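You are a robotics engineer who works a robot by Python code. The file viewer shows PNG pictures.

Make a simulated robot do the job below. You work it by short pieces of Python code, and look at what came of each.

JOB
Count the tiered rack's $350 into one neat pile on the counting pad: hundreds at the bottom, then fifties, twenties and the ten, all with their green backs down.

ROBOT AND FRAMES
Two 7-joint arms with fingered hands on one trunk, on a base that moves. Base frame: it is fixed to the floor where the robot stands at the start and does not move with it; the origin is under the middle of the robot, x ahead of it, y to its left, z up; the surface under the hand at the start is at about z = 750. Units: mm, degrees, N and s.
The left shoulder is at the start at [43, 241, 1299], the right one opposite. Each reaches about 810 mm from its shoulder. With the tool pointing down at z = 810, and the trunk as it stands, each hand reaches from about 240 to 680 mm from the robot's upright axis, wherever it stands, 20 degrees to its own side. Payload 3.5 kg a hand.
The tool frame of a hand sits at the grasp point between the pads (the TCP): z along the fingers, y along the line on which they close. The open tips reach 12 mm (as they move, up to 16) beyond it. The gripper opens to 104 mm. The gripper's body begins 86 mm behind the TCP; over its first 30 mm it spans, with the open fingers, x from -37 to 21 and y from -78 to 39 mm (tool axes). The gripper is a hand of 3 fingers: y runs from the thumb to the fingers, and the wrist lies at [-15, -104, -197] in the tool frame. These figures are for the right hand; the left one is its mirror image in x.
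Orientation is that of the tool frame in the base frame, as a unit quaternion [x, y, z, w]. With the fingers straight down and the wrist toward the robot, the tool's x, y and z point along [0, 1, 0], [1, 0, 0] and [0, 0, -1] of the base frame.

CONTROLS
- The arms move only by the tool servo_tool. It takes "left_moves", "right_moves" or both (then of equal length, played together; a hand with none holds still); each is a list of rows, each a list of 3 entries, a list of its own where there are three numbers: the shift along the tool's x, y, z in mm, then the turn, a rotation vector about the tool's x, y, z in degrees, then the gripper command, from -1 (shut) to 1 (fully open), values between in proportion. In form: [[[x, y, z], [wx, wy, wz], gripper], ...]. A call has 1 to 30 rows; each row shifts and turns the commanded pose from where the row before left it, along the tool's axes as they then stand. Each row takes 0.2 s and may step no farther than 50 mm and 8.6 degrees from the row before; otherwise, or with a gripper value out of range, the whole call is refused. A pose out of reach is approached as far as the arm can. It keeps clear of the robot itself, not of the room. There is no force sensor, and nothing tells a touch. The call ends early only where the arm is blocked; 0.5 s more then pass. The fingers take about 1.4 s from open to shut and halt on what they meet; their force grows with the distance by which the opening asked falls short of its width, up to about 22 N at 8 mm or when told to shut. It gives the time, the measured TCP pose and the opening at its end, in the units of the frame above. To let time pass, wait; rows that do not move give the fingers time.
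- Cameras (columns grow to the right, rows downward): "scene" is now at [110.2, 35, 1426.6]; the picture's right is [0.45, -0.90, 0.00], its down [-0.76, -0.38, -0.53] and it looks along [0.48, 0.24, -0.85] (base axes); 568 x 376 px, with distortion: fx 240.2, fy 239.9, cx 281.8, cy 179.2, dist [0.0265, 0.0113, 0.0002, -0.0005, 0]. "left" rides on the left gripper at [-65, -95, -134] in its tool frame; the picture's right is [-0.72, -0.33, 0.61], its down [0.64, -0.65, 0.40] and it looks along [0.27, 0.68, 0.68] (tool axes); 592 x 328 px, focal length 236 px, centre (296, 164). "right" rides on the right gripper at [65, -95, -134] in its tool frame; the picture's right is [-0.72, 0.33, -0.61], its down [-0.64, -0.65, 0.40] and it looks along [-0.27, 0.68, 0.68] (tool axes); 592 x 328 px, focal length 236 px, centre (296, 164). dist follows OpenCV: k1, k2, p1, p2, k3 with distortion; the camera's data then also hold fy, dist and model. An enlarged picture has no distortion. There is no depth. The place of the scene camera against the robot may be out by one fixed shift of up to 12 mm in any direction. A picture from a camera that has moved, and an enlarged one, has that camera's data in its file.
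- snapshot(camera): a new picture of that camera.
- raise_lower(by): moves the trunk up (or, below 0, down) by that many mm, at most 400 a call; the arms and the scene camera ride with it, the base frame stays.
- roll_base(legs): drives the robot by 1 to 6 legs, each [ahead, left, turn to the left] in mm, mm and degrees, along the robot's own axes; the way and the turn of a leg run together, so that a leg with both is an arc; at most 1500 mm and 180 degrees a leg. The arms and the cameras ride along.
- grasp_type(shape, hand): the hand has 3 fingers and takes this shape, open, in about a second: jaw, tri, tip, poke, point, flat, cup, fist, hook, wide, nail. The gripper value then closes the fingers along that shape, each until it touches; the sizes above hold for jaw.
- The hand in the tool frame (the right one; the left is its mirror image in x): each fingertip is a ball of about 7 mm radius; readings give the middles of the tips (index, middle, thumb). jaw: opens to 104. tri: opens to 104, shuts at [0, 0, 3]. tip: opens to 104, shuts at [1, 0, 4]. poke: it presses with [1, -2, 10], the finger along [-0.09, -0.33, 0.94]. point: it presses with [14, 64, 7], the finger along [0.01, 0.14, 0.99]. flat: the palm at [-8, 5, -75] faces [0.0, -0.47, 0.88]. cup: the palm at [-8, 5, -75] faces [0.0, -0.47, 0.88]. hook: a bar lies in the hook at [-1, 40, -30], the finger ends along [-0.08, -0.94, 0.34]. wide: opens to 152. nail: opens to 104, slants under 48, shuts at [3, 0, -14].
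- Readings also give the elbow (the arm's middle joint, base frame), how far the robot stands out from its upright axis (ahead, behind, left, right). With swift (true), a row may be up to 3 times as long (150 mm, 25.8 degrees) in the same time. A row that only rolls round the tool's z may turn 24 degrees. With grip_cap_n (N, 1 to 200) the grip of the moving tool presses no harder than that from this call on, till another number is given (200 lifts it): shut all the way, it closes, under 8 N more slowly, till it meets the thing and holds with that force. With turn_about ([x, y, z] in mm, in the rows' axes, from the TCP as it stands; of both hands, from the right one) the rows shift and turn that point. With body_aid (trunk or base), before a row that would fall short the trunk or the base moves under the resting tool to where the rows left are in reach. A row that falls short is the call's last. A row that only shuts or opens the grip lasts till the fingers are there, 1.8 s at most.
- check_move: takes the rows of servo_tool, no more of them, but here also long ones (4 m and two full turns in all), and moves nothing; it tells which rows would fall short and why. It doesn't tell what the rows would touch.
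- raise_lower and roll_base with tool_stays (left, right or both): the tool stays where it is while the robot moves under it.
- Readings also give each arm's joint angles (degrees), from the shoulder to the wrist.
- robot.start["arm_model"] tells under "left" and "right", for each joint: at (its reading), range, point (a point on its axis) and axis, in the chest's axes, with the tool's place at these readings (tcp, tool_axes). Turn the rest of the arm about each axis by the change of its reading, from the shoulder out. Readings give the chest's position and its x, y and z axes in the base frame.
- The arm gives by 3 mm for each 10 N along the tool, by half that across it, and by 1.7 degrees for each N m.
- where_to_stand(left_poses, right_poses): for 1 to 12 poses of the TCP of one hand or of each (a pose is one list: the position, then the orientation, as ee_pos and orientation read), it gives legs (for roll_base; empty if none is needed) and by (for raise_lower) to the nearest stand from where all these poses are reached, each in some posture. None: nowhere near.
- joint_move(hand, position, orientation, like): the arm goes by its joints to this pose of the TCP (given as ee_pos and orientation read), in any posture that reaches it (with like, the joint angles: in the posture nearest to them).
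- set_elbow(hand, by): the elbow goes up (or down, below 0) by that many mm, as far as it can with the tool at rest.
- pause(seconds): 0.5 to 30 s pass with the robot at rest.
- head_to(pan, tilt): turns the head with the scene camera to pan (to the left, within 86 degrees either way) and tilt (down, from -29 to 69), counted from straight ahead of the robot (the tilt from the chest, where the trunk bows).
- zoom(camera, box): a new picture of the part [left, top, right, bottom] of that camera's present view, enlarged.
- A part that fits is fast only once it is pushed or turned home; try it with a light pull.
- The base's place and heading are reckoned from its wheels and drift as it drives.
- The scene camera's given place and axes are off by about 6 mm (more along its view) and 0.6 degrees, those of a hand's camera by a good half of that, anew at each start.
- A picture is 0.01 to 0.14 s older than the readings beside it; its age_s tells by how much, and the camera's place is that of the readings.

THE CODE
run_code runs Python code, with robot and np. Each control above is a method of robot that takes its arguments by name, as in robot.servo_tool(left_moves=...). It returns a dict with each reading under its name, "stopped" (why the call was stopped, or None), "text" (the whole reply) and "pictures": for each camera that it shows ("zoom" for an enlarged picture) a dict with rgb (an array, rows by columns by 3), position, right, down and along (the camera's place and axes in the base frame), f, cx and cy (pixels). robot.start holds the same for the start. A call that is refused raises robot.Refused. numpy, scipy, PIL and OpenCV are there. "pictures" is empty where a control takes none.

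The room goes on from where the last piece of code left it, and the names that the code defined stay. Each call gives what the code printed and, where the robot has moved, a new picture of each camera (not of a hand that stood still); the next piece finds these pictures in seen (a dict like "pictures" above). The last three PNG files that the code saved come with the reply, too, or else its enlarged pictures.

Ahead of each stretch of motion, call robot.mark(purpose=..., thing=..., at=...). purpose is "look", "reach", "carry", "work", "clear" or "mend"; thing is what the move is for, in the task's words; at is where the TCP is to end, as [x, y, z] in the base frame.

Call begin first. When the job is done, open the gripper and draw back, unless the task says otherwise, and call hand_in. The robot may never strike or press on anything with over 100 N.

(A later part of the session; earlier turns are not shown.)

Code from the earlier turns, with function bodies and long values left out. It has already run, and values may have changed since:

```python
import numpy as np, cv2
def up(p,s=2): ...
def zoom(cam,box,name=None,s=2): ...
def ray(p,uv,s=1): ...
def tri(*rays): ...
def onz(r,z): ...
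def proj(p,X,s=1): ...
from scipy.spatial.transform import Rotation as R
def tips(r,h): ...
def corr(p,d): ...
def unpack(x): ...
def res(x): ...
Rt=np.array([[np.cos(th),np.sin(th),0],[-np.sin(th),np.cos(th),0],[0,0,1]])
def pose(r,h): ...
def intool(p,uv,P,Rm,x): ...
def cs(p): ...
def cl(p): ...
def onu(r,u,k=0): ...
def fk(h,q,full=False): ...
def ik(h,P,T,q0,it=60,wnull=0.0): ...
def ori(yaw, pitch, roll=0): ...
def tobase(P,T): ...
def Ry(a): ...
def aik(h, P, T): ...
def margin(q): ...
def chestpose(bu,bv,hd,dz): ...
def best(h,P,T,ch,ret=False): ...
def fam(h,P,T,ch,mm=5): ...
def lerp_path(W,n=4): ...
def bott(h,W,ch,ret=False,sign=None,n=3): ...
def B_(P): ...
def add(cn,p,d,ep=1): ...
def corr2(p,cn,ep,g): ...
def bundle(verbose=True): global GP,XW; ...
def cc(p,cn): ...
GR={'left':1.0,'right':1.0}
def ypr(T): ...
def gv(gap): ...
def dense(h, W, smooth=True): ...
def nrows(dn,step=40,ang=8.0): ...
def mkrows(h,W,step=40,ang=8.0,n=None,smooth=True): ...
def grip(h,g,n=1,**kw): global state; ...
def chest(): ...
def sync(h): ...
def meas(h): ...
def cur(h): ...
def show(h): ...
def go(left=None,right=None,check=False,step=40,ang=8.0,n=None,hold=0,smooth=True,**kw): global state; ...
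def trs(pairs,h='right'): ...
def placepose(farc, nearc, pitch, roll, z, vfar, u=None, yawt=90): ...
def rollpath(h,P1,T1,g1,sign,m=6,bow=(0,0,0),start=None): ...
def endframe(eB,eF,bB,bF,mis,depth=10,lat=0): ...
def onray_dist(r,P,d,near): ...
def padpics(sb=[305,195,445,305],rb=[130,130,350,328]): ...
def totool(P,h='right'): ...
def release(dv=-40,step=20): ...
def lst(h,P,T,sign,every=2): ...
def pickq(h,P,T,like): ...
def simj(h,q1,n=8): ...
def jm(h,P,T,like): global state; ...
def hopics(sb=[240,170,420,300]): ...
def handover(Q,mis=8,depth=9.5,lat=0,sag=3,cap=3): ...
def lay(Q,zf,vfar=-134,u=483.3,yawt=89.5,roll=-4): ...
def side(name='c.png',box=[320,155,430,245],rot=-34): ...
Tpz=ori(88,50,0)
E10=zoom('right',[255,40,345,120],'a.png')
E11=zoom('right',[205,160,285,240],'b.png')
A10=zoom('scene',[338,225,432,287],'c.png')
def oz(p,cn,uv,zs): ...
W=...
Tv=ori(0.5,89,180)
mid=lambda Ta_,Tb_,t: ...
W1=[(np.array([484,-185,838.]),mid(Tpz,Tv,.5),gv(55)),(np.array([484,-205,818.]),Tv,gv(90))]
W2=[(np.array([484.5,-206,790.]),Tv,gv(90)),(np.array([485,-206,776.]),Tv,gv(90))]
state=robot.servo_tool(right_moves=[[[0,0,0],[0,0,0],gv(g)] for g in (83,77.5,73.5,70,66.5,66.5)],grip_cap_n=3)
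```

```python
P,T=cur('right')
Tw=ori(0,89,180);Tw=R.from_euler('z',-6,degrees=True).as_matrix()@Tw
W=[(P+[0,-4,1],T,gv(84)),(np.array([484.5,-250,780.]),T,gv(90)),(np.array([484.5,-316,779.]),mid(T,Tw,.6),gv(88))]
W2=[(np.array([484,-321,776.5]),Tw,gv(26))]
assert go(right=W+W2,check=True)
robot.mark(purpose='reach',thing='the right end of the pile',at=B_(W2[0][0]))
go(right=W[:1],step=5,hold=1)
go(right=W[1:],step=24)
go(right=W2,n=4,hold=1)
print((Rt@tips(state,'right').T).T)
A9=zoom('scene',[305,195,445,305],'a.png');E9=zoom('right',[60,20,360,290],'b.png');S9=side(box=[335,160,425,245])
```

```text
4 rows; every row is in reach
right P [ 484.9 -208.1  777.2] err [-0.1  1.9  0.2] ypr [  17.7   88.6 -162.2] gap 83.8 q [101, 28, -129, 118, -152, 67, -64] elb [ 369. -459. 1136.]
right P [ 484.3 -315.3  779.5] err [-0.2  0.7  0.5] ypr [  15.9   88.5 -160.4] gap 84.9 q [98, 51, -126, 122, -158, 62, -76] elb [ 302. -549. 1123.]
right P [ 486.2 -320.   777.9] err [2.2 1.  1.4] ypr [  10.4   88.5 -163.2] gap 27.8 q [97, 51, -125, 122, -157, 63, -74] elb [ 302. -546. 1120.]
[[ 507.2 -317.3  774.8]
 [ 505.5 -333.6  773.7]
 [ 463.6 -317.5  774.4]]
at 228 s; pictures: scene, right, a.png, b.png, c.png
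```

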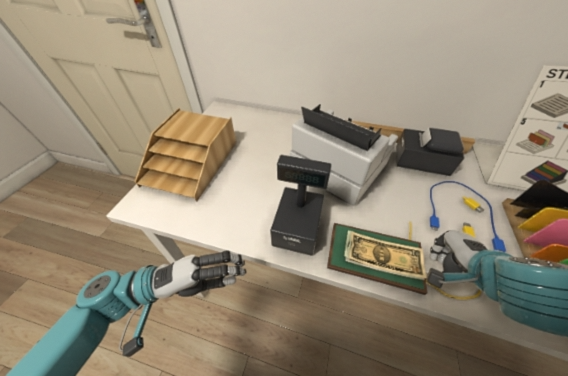

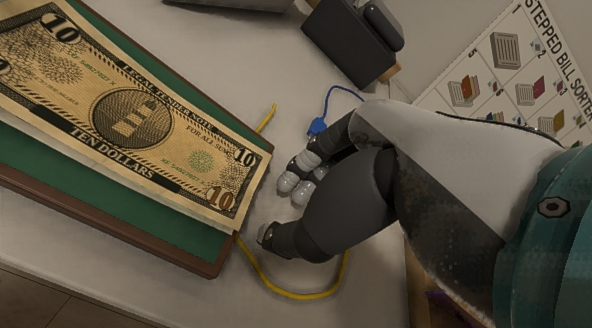

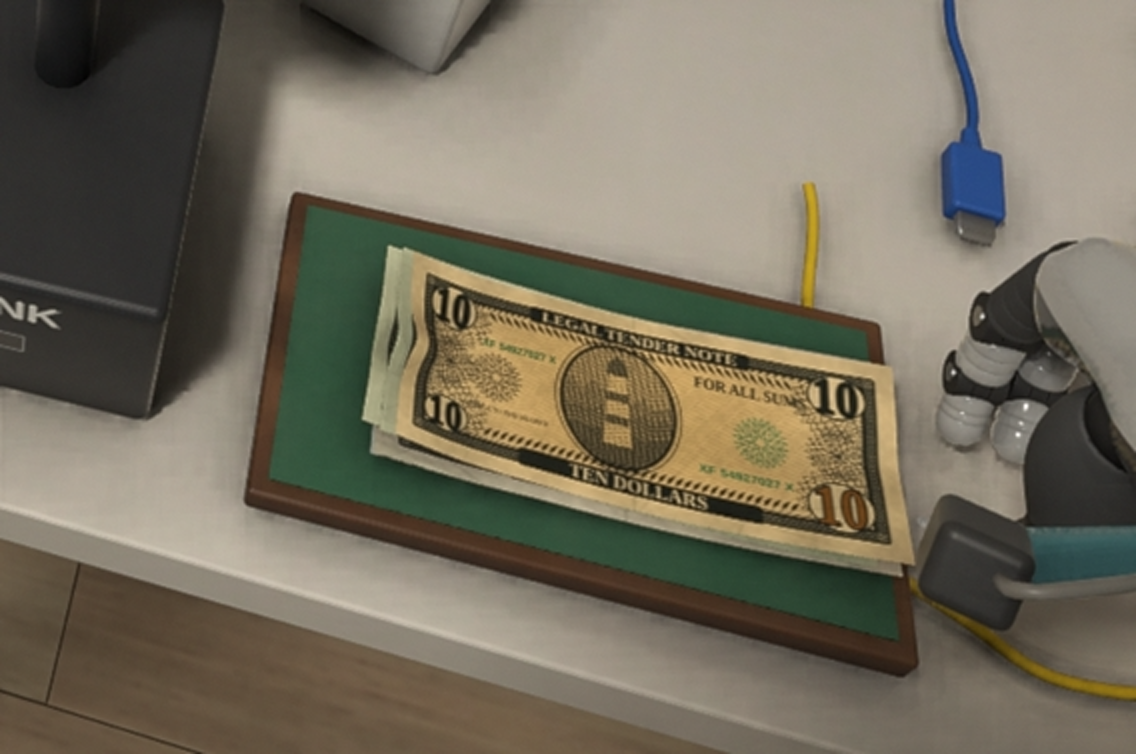

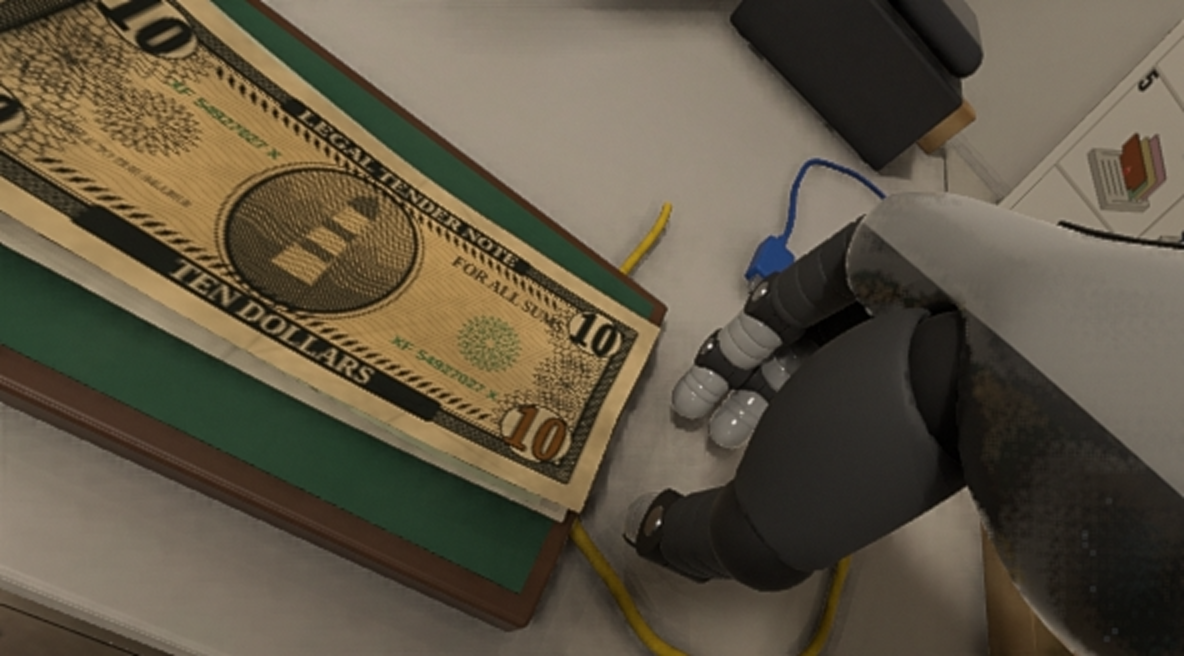

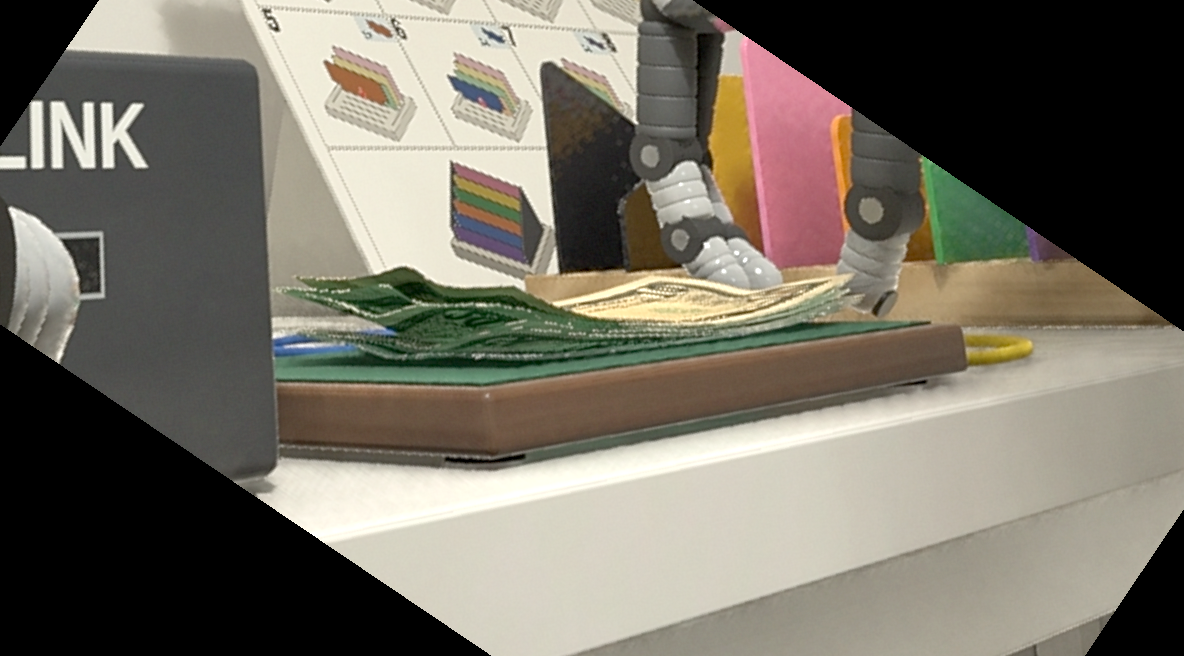

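```python
Q=trs([('b7 RB',(A9,'scene',(891,367)),(E9,'right',(661,329))),('b7 RF',(A9,'scene',(915,564)),(E9,'right',(580,513))),('b4 RF',(A9,'scene',(904,576)),(E9,'right',(563,522))),('b7 Rmid',(A9,'scene',(899,476)),(E9,'right',(616,420))),('pad FR felt',(A9,'scene',(899,640)),(E9,'right',(524,594)))])
```

```text
b7 RB tool [29.4 25.7 -2.9] [0.2 0.2] tab [ 514.9 -293.6  781.6]
b7 RF tool [ 23.7 -39.6  -7.3] [0.7 0.7] tab [ 449.3 -292.1  784.4]
b4 RF tool [ 23.8 -40.6   0.2] [0.9 0.9] tab [ 448.5 -291.8  776.9]
b7 Rmid tool [ 28.7 -14.6  -9. ] [0.2 0.2] tab [ 474.7 -289.9  786.7]
pad FR felt tool [ 18.3 -53.1  16.9] [0.6 0.6] tab [ 435.9 -295.8  759.8]
at 228 s; pictures: none, as the robot has not moved
```

```python
P,T=cur('right')
Pp=np.array([483.5,-301.5,776.5])
robot.mark(purpose='work',thing='push the ten flush with the pile',at=B_(Pp))
go(right=[(Pp,T,gv(26))],step=4,hold=1)
print((Rt@tips(state,'right').T).T)
A9=zoom('scene',[305,195,445,305],'a.png');E9=zoom('right',[60,20,360,290],'b.png')
```

```text
right P [ 484.1 -299.6  776.7] err [0.6 1.9 0.2] ypr [  10.4   88.5 -163.2] gap 27.2 q [96, 47, -124, 122, -157, 66, -72] elb [ 312. -534. 1118.]
[[ 505.1 -296.9  773.6]
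 [ 502.5 -312.8  774.5]
 [ 463.3 -298.1  773.1]]
at 230 s; pictures: scene, right, a.png, b.png
```

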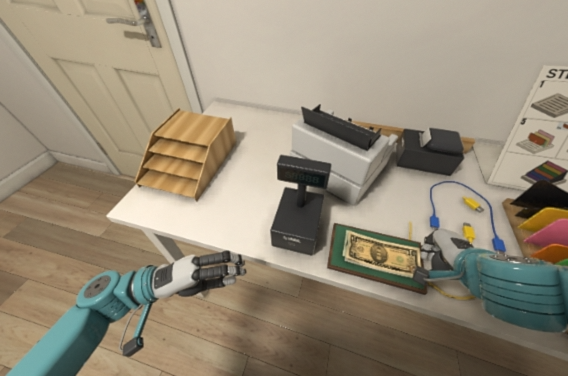

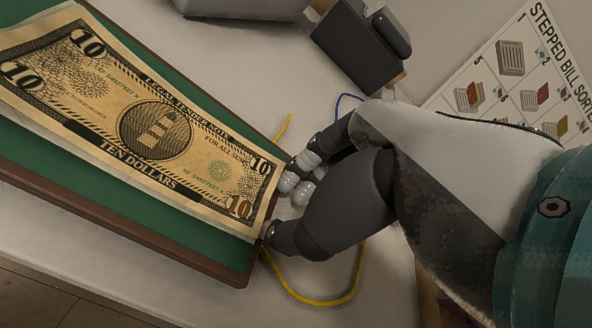

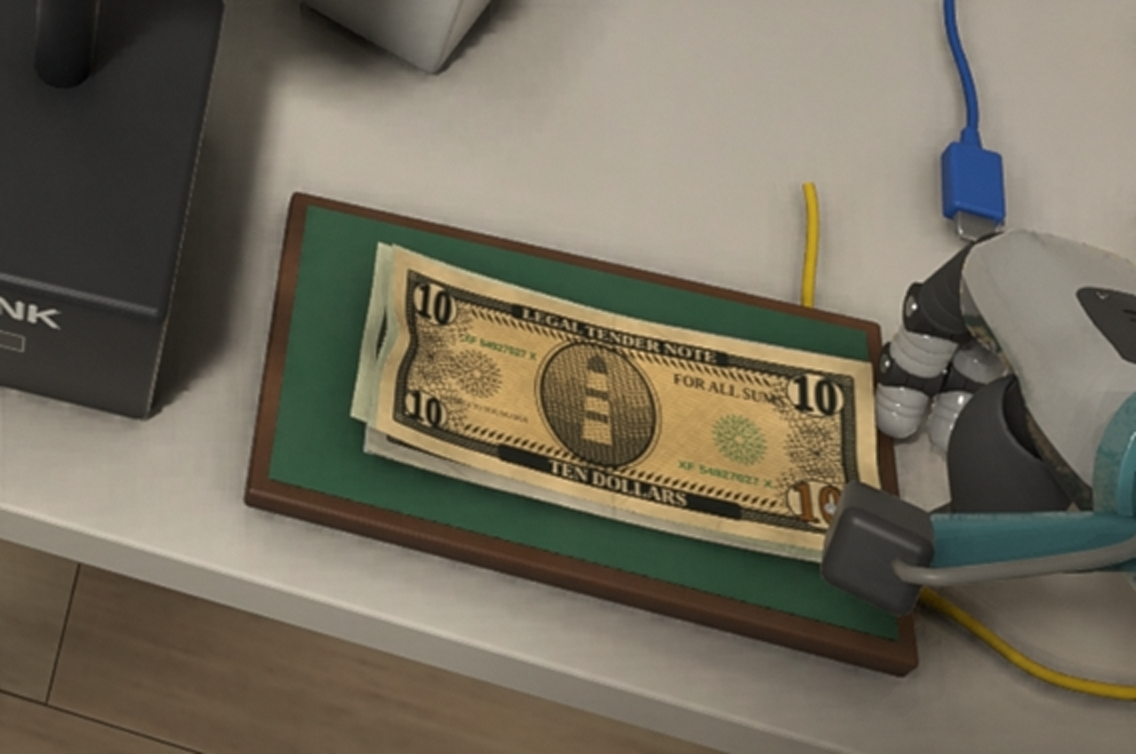

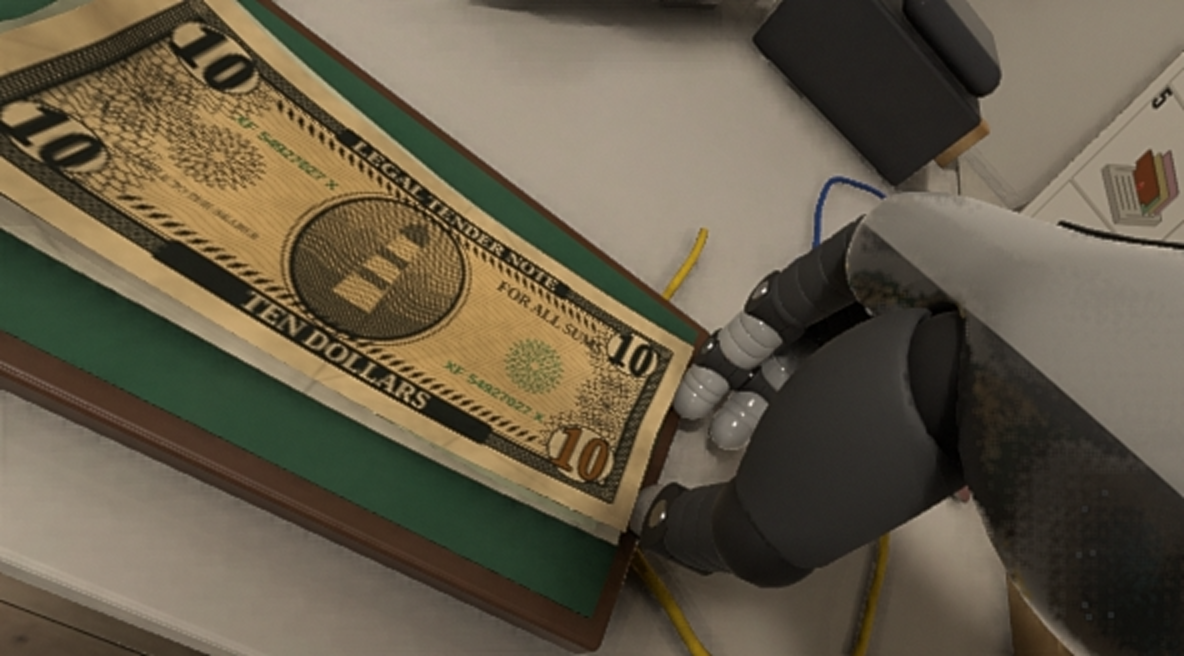

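```python
P,T=cur('right');PL,TL=cur('left')
WR=[(P+[0,-18,3],T,gv(28)),(np.array([470,-345,820.]),T,gv(60)),(np.array([415,-365,875.]),T,1)]
WL=[(PL+[-10,15,8],TL,1)]
assert go(right=WR,left=WL,check=True)
robot.mark(purpose='clear',thing='the finished pile',at=B_(WR[-1][0]))
go(right=WR,left=WL,step=18,hold=2,grip_cap_n=200)
A9=zoom('scene',[325,212,435,298],'a.png');A11=zoom('scene',[110,95,260,225],'b.png');S9=side(box=[335,160,425,245])
```

```text
4 rows; right hand would fall short: row 4 (row 4: joint 4 at its end (1 is at the shoulder); short by 8.0 mm and 0.0 degrees; the last pose is in reach with the trunk moved by 50.0 mm; with body_aid the robot looks for a place from which the rows are in reach)
Traceback (most recent call last):
  File "code135", line 4, in <module>
    assert go(right=WR,left=WL,check=True)
           ~~^^^^^^^^^^^^^^^^^^^^^^^^^^^^^
AssertionError
at 230 s; pictures: scene
```

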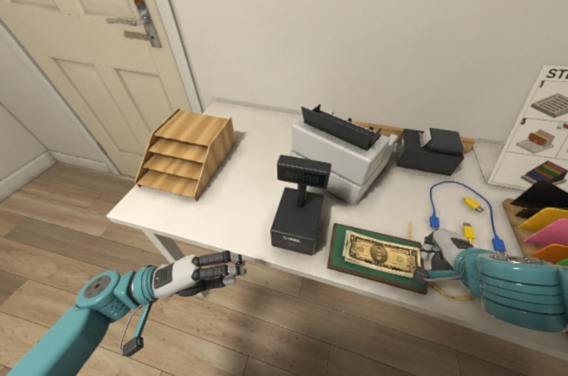

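```python
WR=[(P+[0,-18,3],T,gv(28)),(np.array([478,-350,815.]),T,gv(60)),(np.array([455,-390,855.]),T,1)]
assert go(right=WR,left=WL,check=True)
robot.mark(purpose='clear',thing='the finished pile',at=B_(WR[-1][0]))
go(right=WR,left=WL,step=18,hold=2,grip_cap_n=200)
A9=zoom('scene',[325,212,435,298],'a.png');A11=zoom('scene',[110,95,260,225],'b.png');S9=side(box=[335,160,425,245])
```

```text
4 rows; every row is in reach
left P [336.2  89.8 819.2] err [ 1.2 -0.2 -0.8] ypr [-62.   28.1 179.9] gap 95.2 q [-21, 22, 11, 109, 129, -67, -104] elb [-27. 268. 892.]
right P [ 454.6 -387.5  854.1] err [-0.4  2.5 -0.9] ypr [  10.4   88.5 -163.2] gap 98.4 q [109, 74, -123, 135, -147, 62, -94] elb [ 204. -613. 1147.]
at 234 s; pictures: scene, right, left, a.png, b.png, c.png
```

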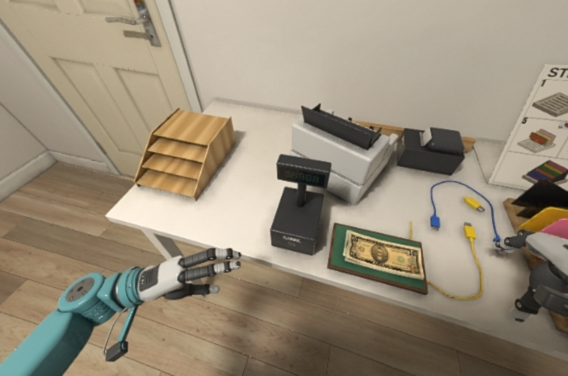

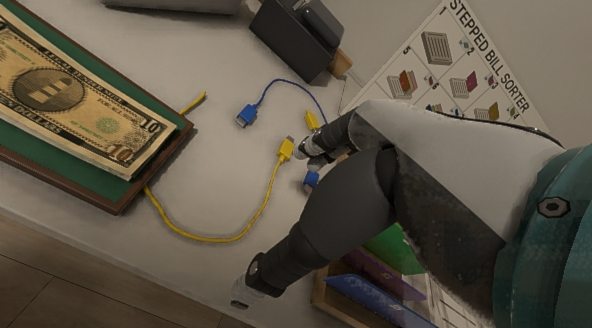

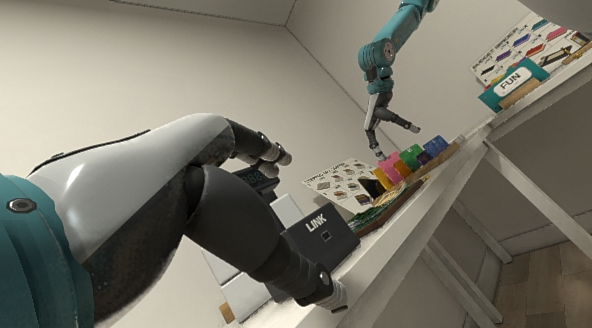

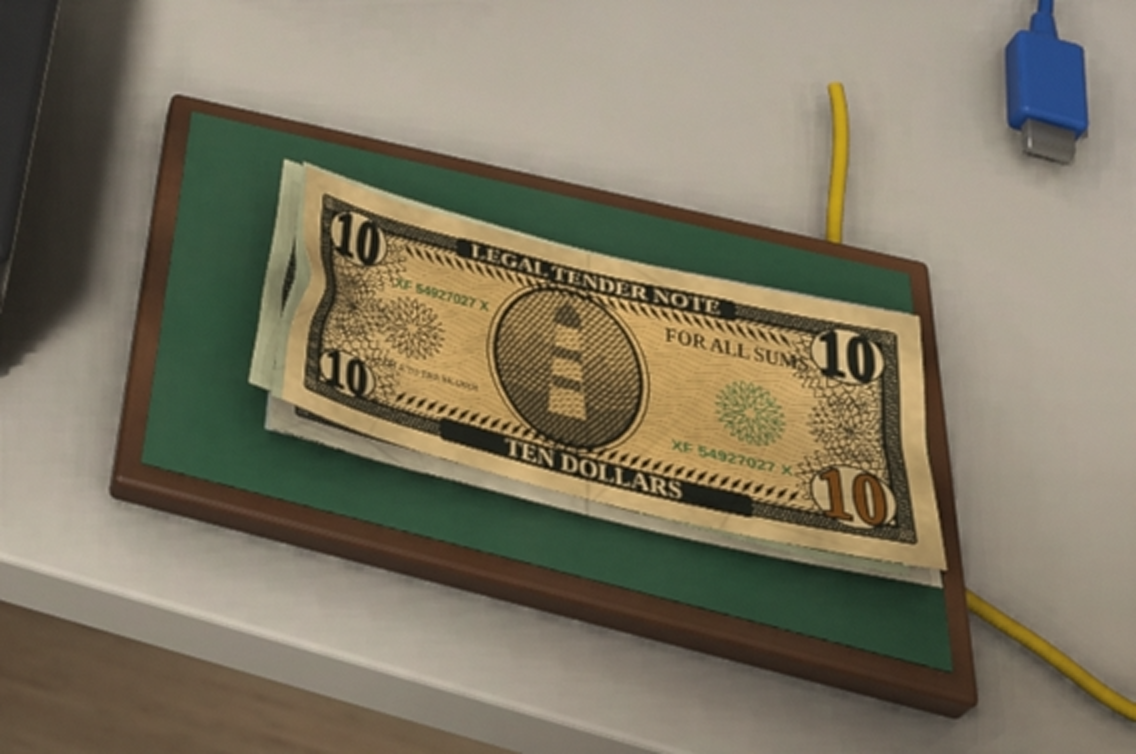

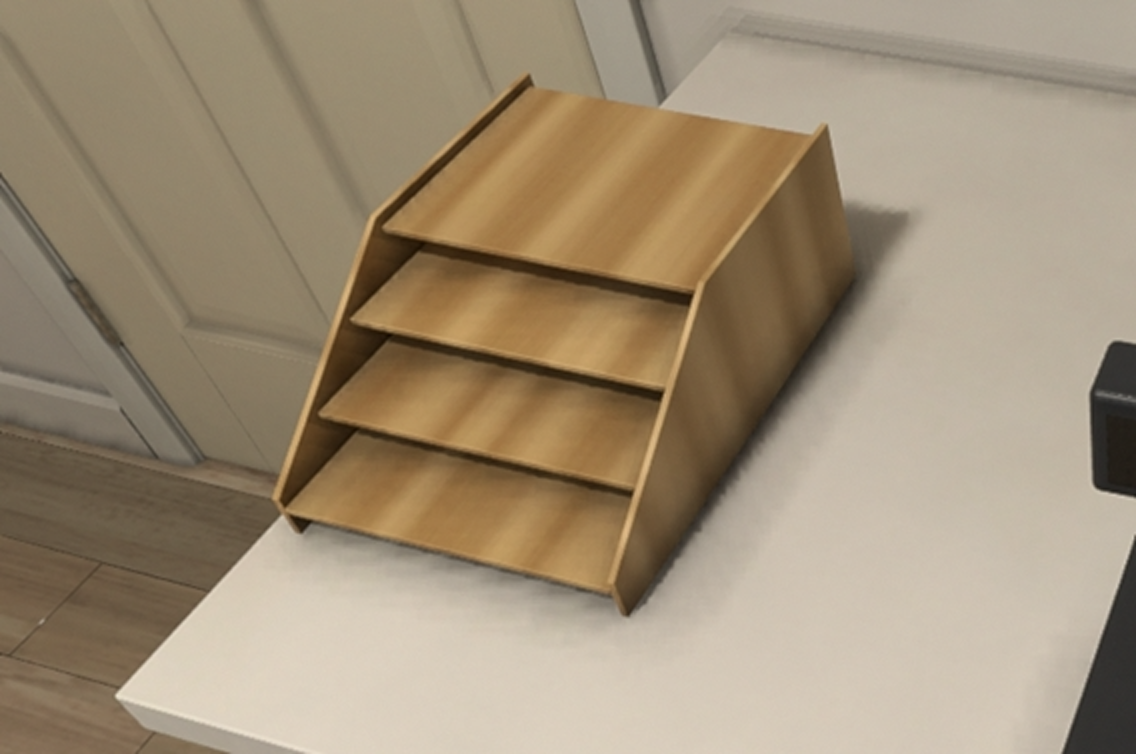

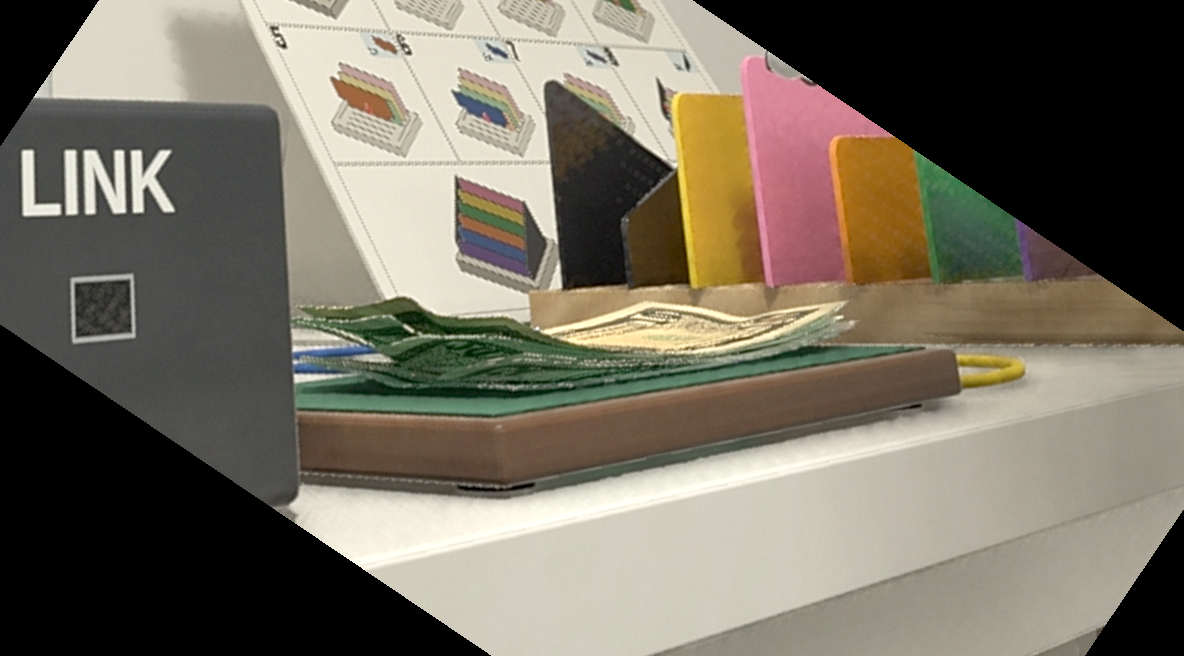

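```python
for n,uv,zs in [('20 LF',(248,382),(778,)),('50 LF',(265,428),(773,)),('10 LF',(280,394),(781,)),('20 LB',(283,159),(781,)),('10 LB',(307,166),(782,)),('10 RB',(919,317),(778,)),('10 RF',(947,570),(779,)),('50 RF',(942,588),(775,)),('felt LF',(142,462),(763.1,)),('felt RB',(910,274),(763.1,))]:
    print(n,oz(A9,'scene',uv,zs))
```

```text
20 LF [array([ 455.6, -127.8,  778. ])]
50 LF [array([ 447.2, -133.6,  773. ])]
10 LF [array([ 453. , -135.3,  781. ])]
20 LB [array([ 519.5, -130.4,  781. ])]
10 LB [array([ 518.3, -136.6,  782. ])]
10 RB [array([ 516.7, -290.2,  778. ])]
10 RF [array([ 450.5, -289.1,  779. ])]
50 RF [array([ 447.8, -289.3,  775. ])]
felt LF [array([ 435.3, -106.2,  763.1])]
felt RB [array([ 538.4, -295.9,  763.1])]
at 234 s; pictures: none, as the robot has not moved
```

Request:
hand_in()

```text
Handed in.
```

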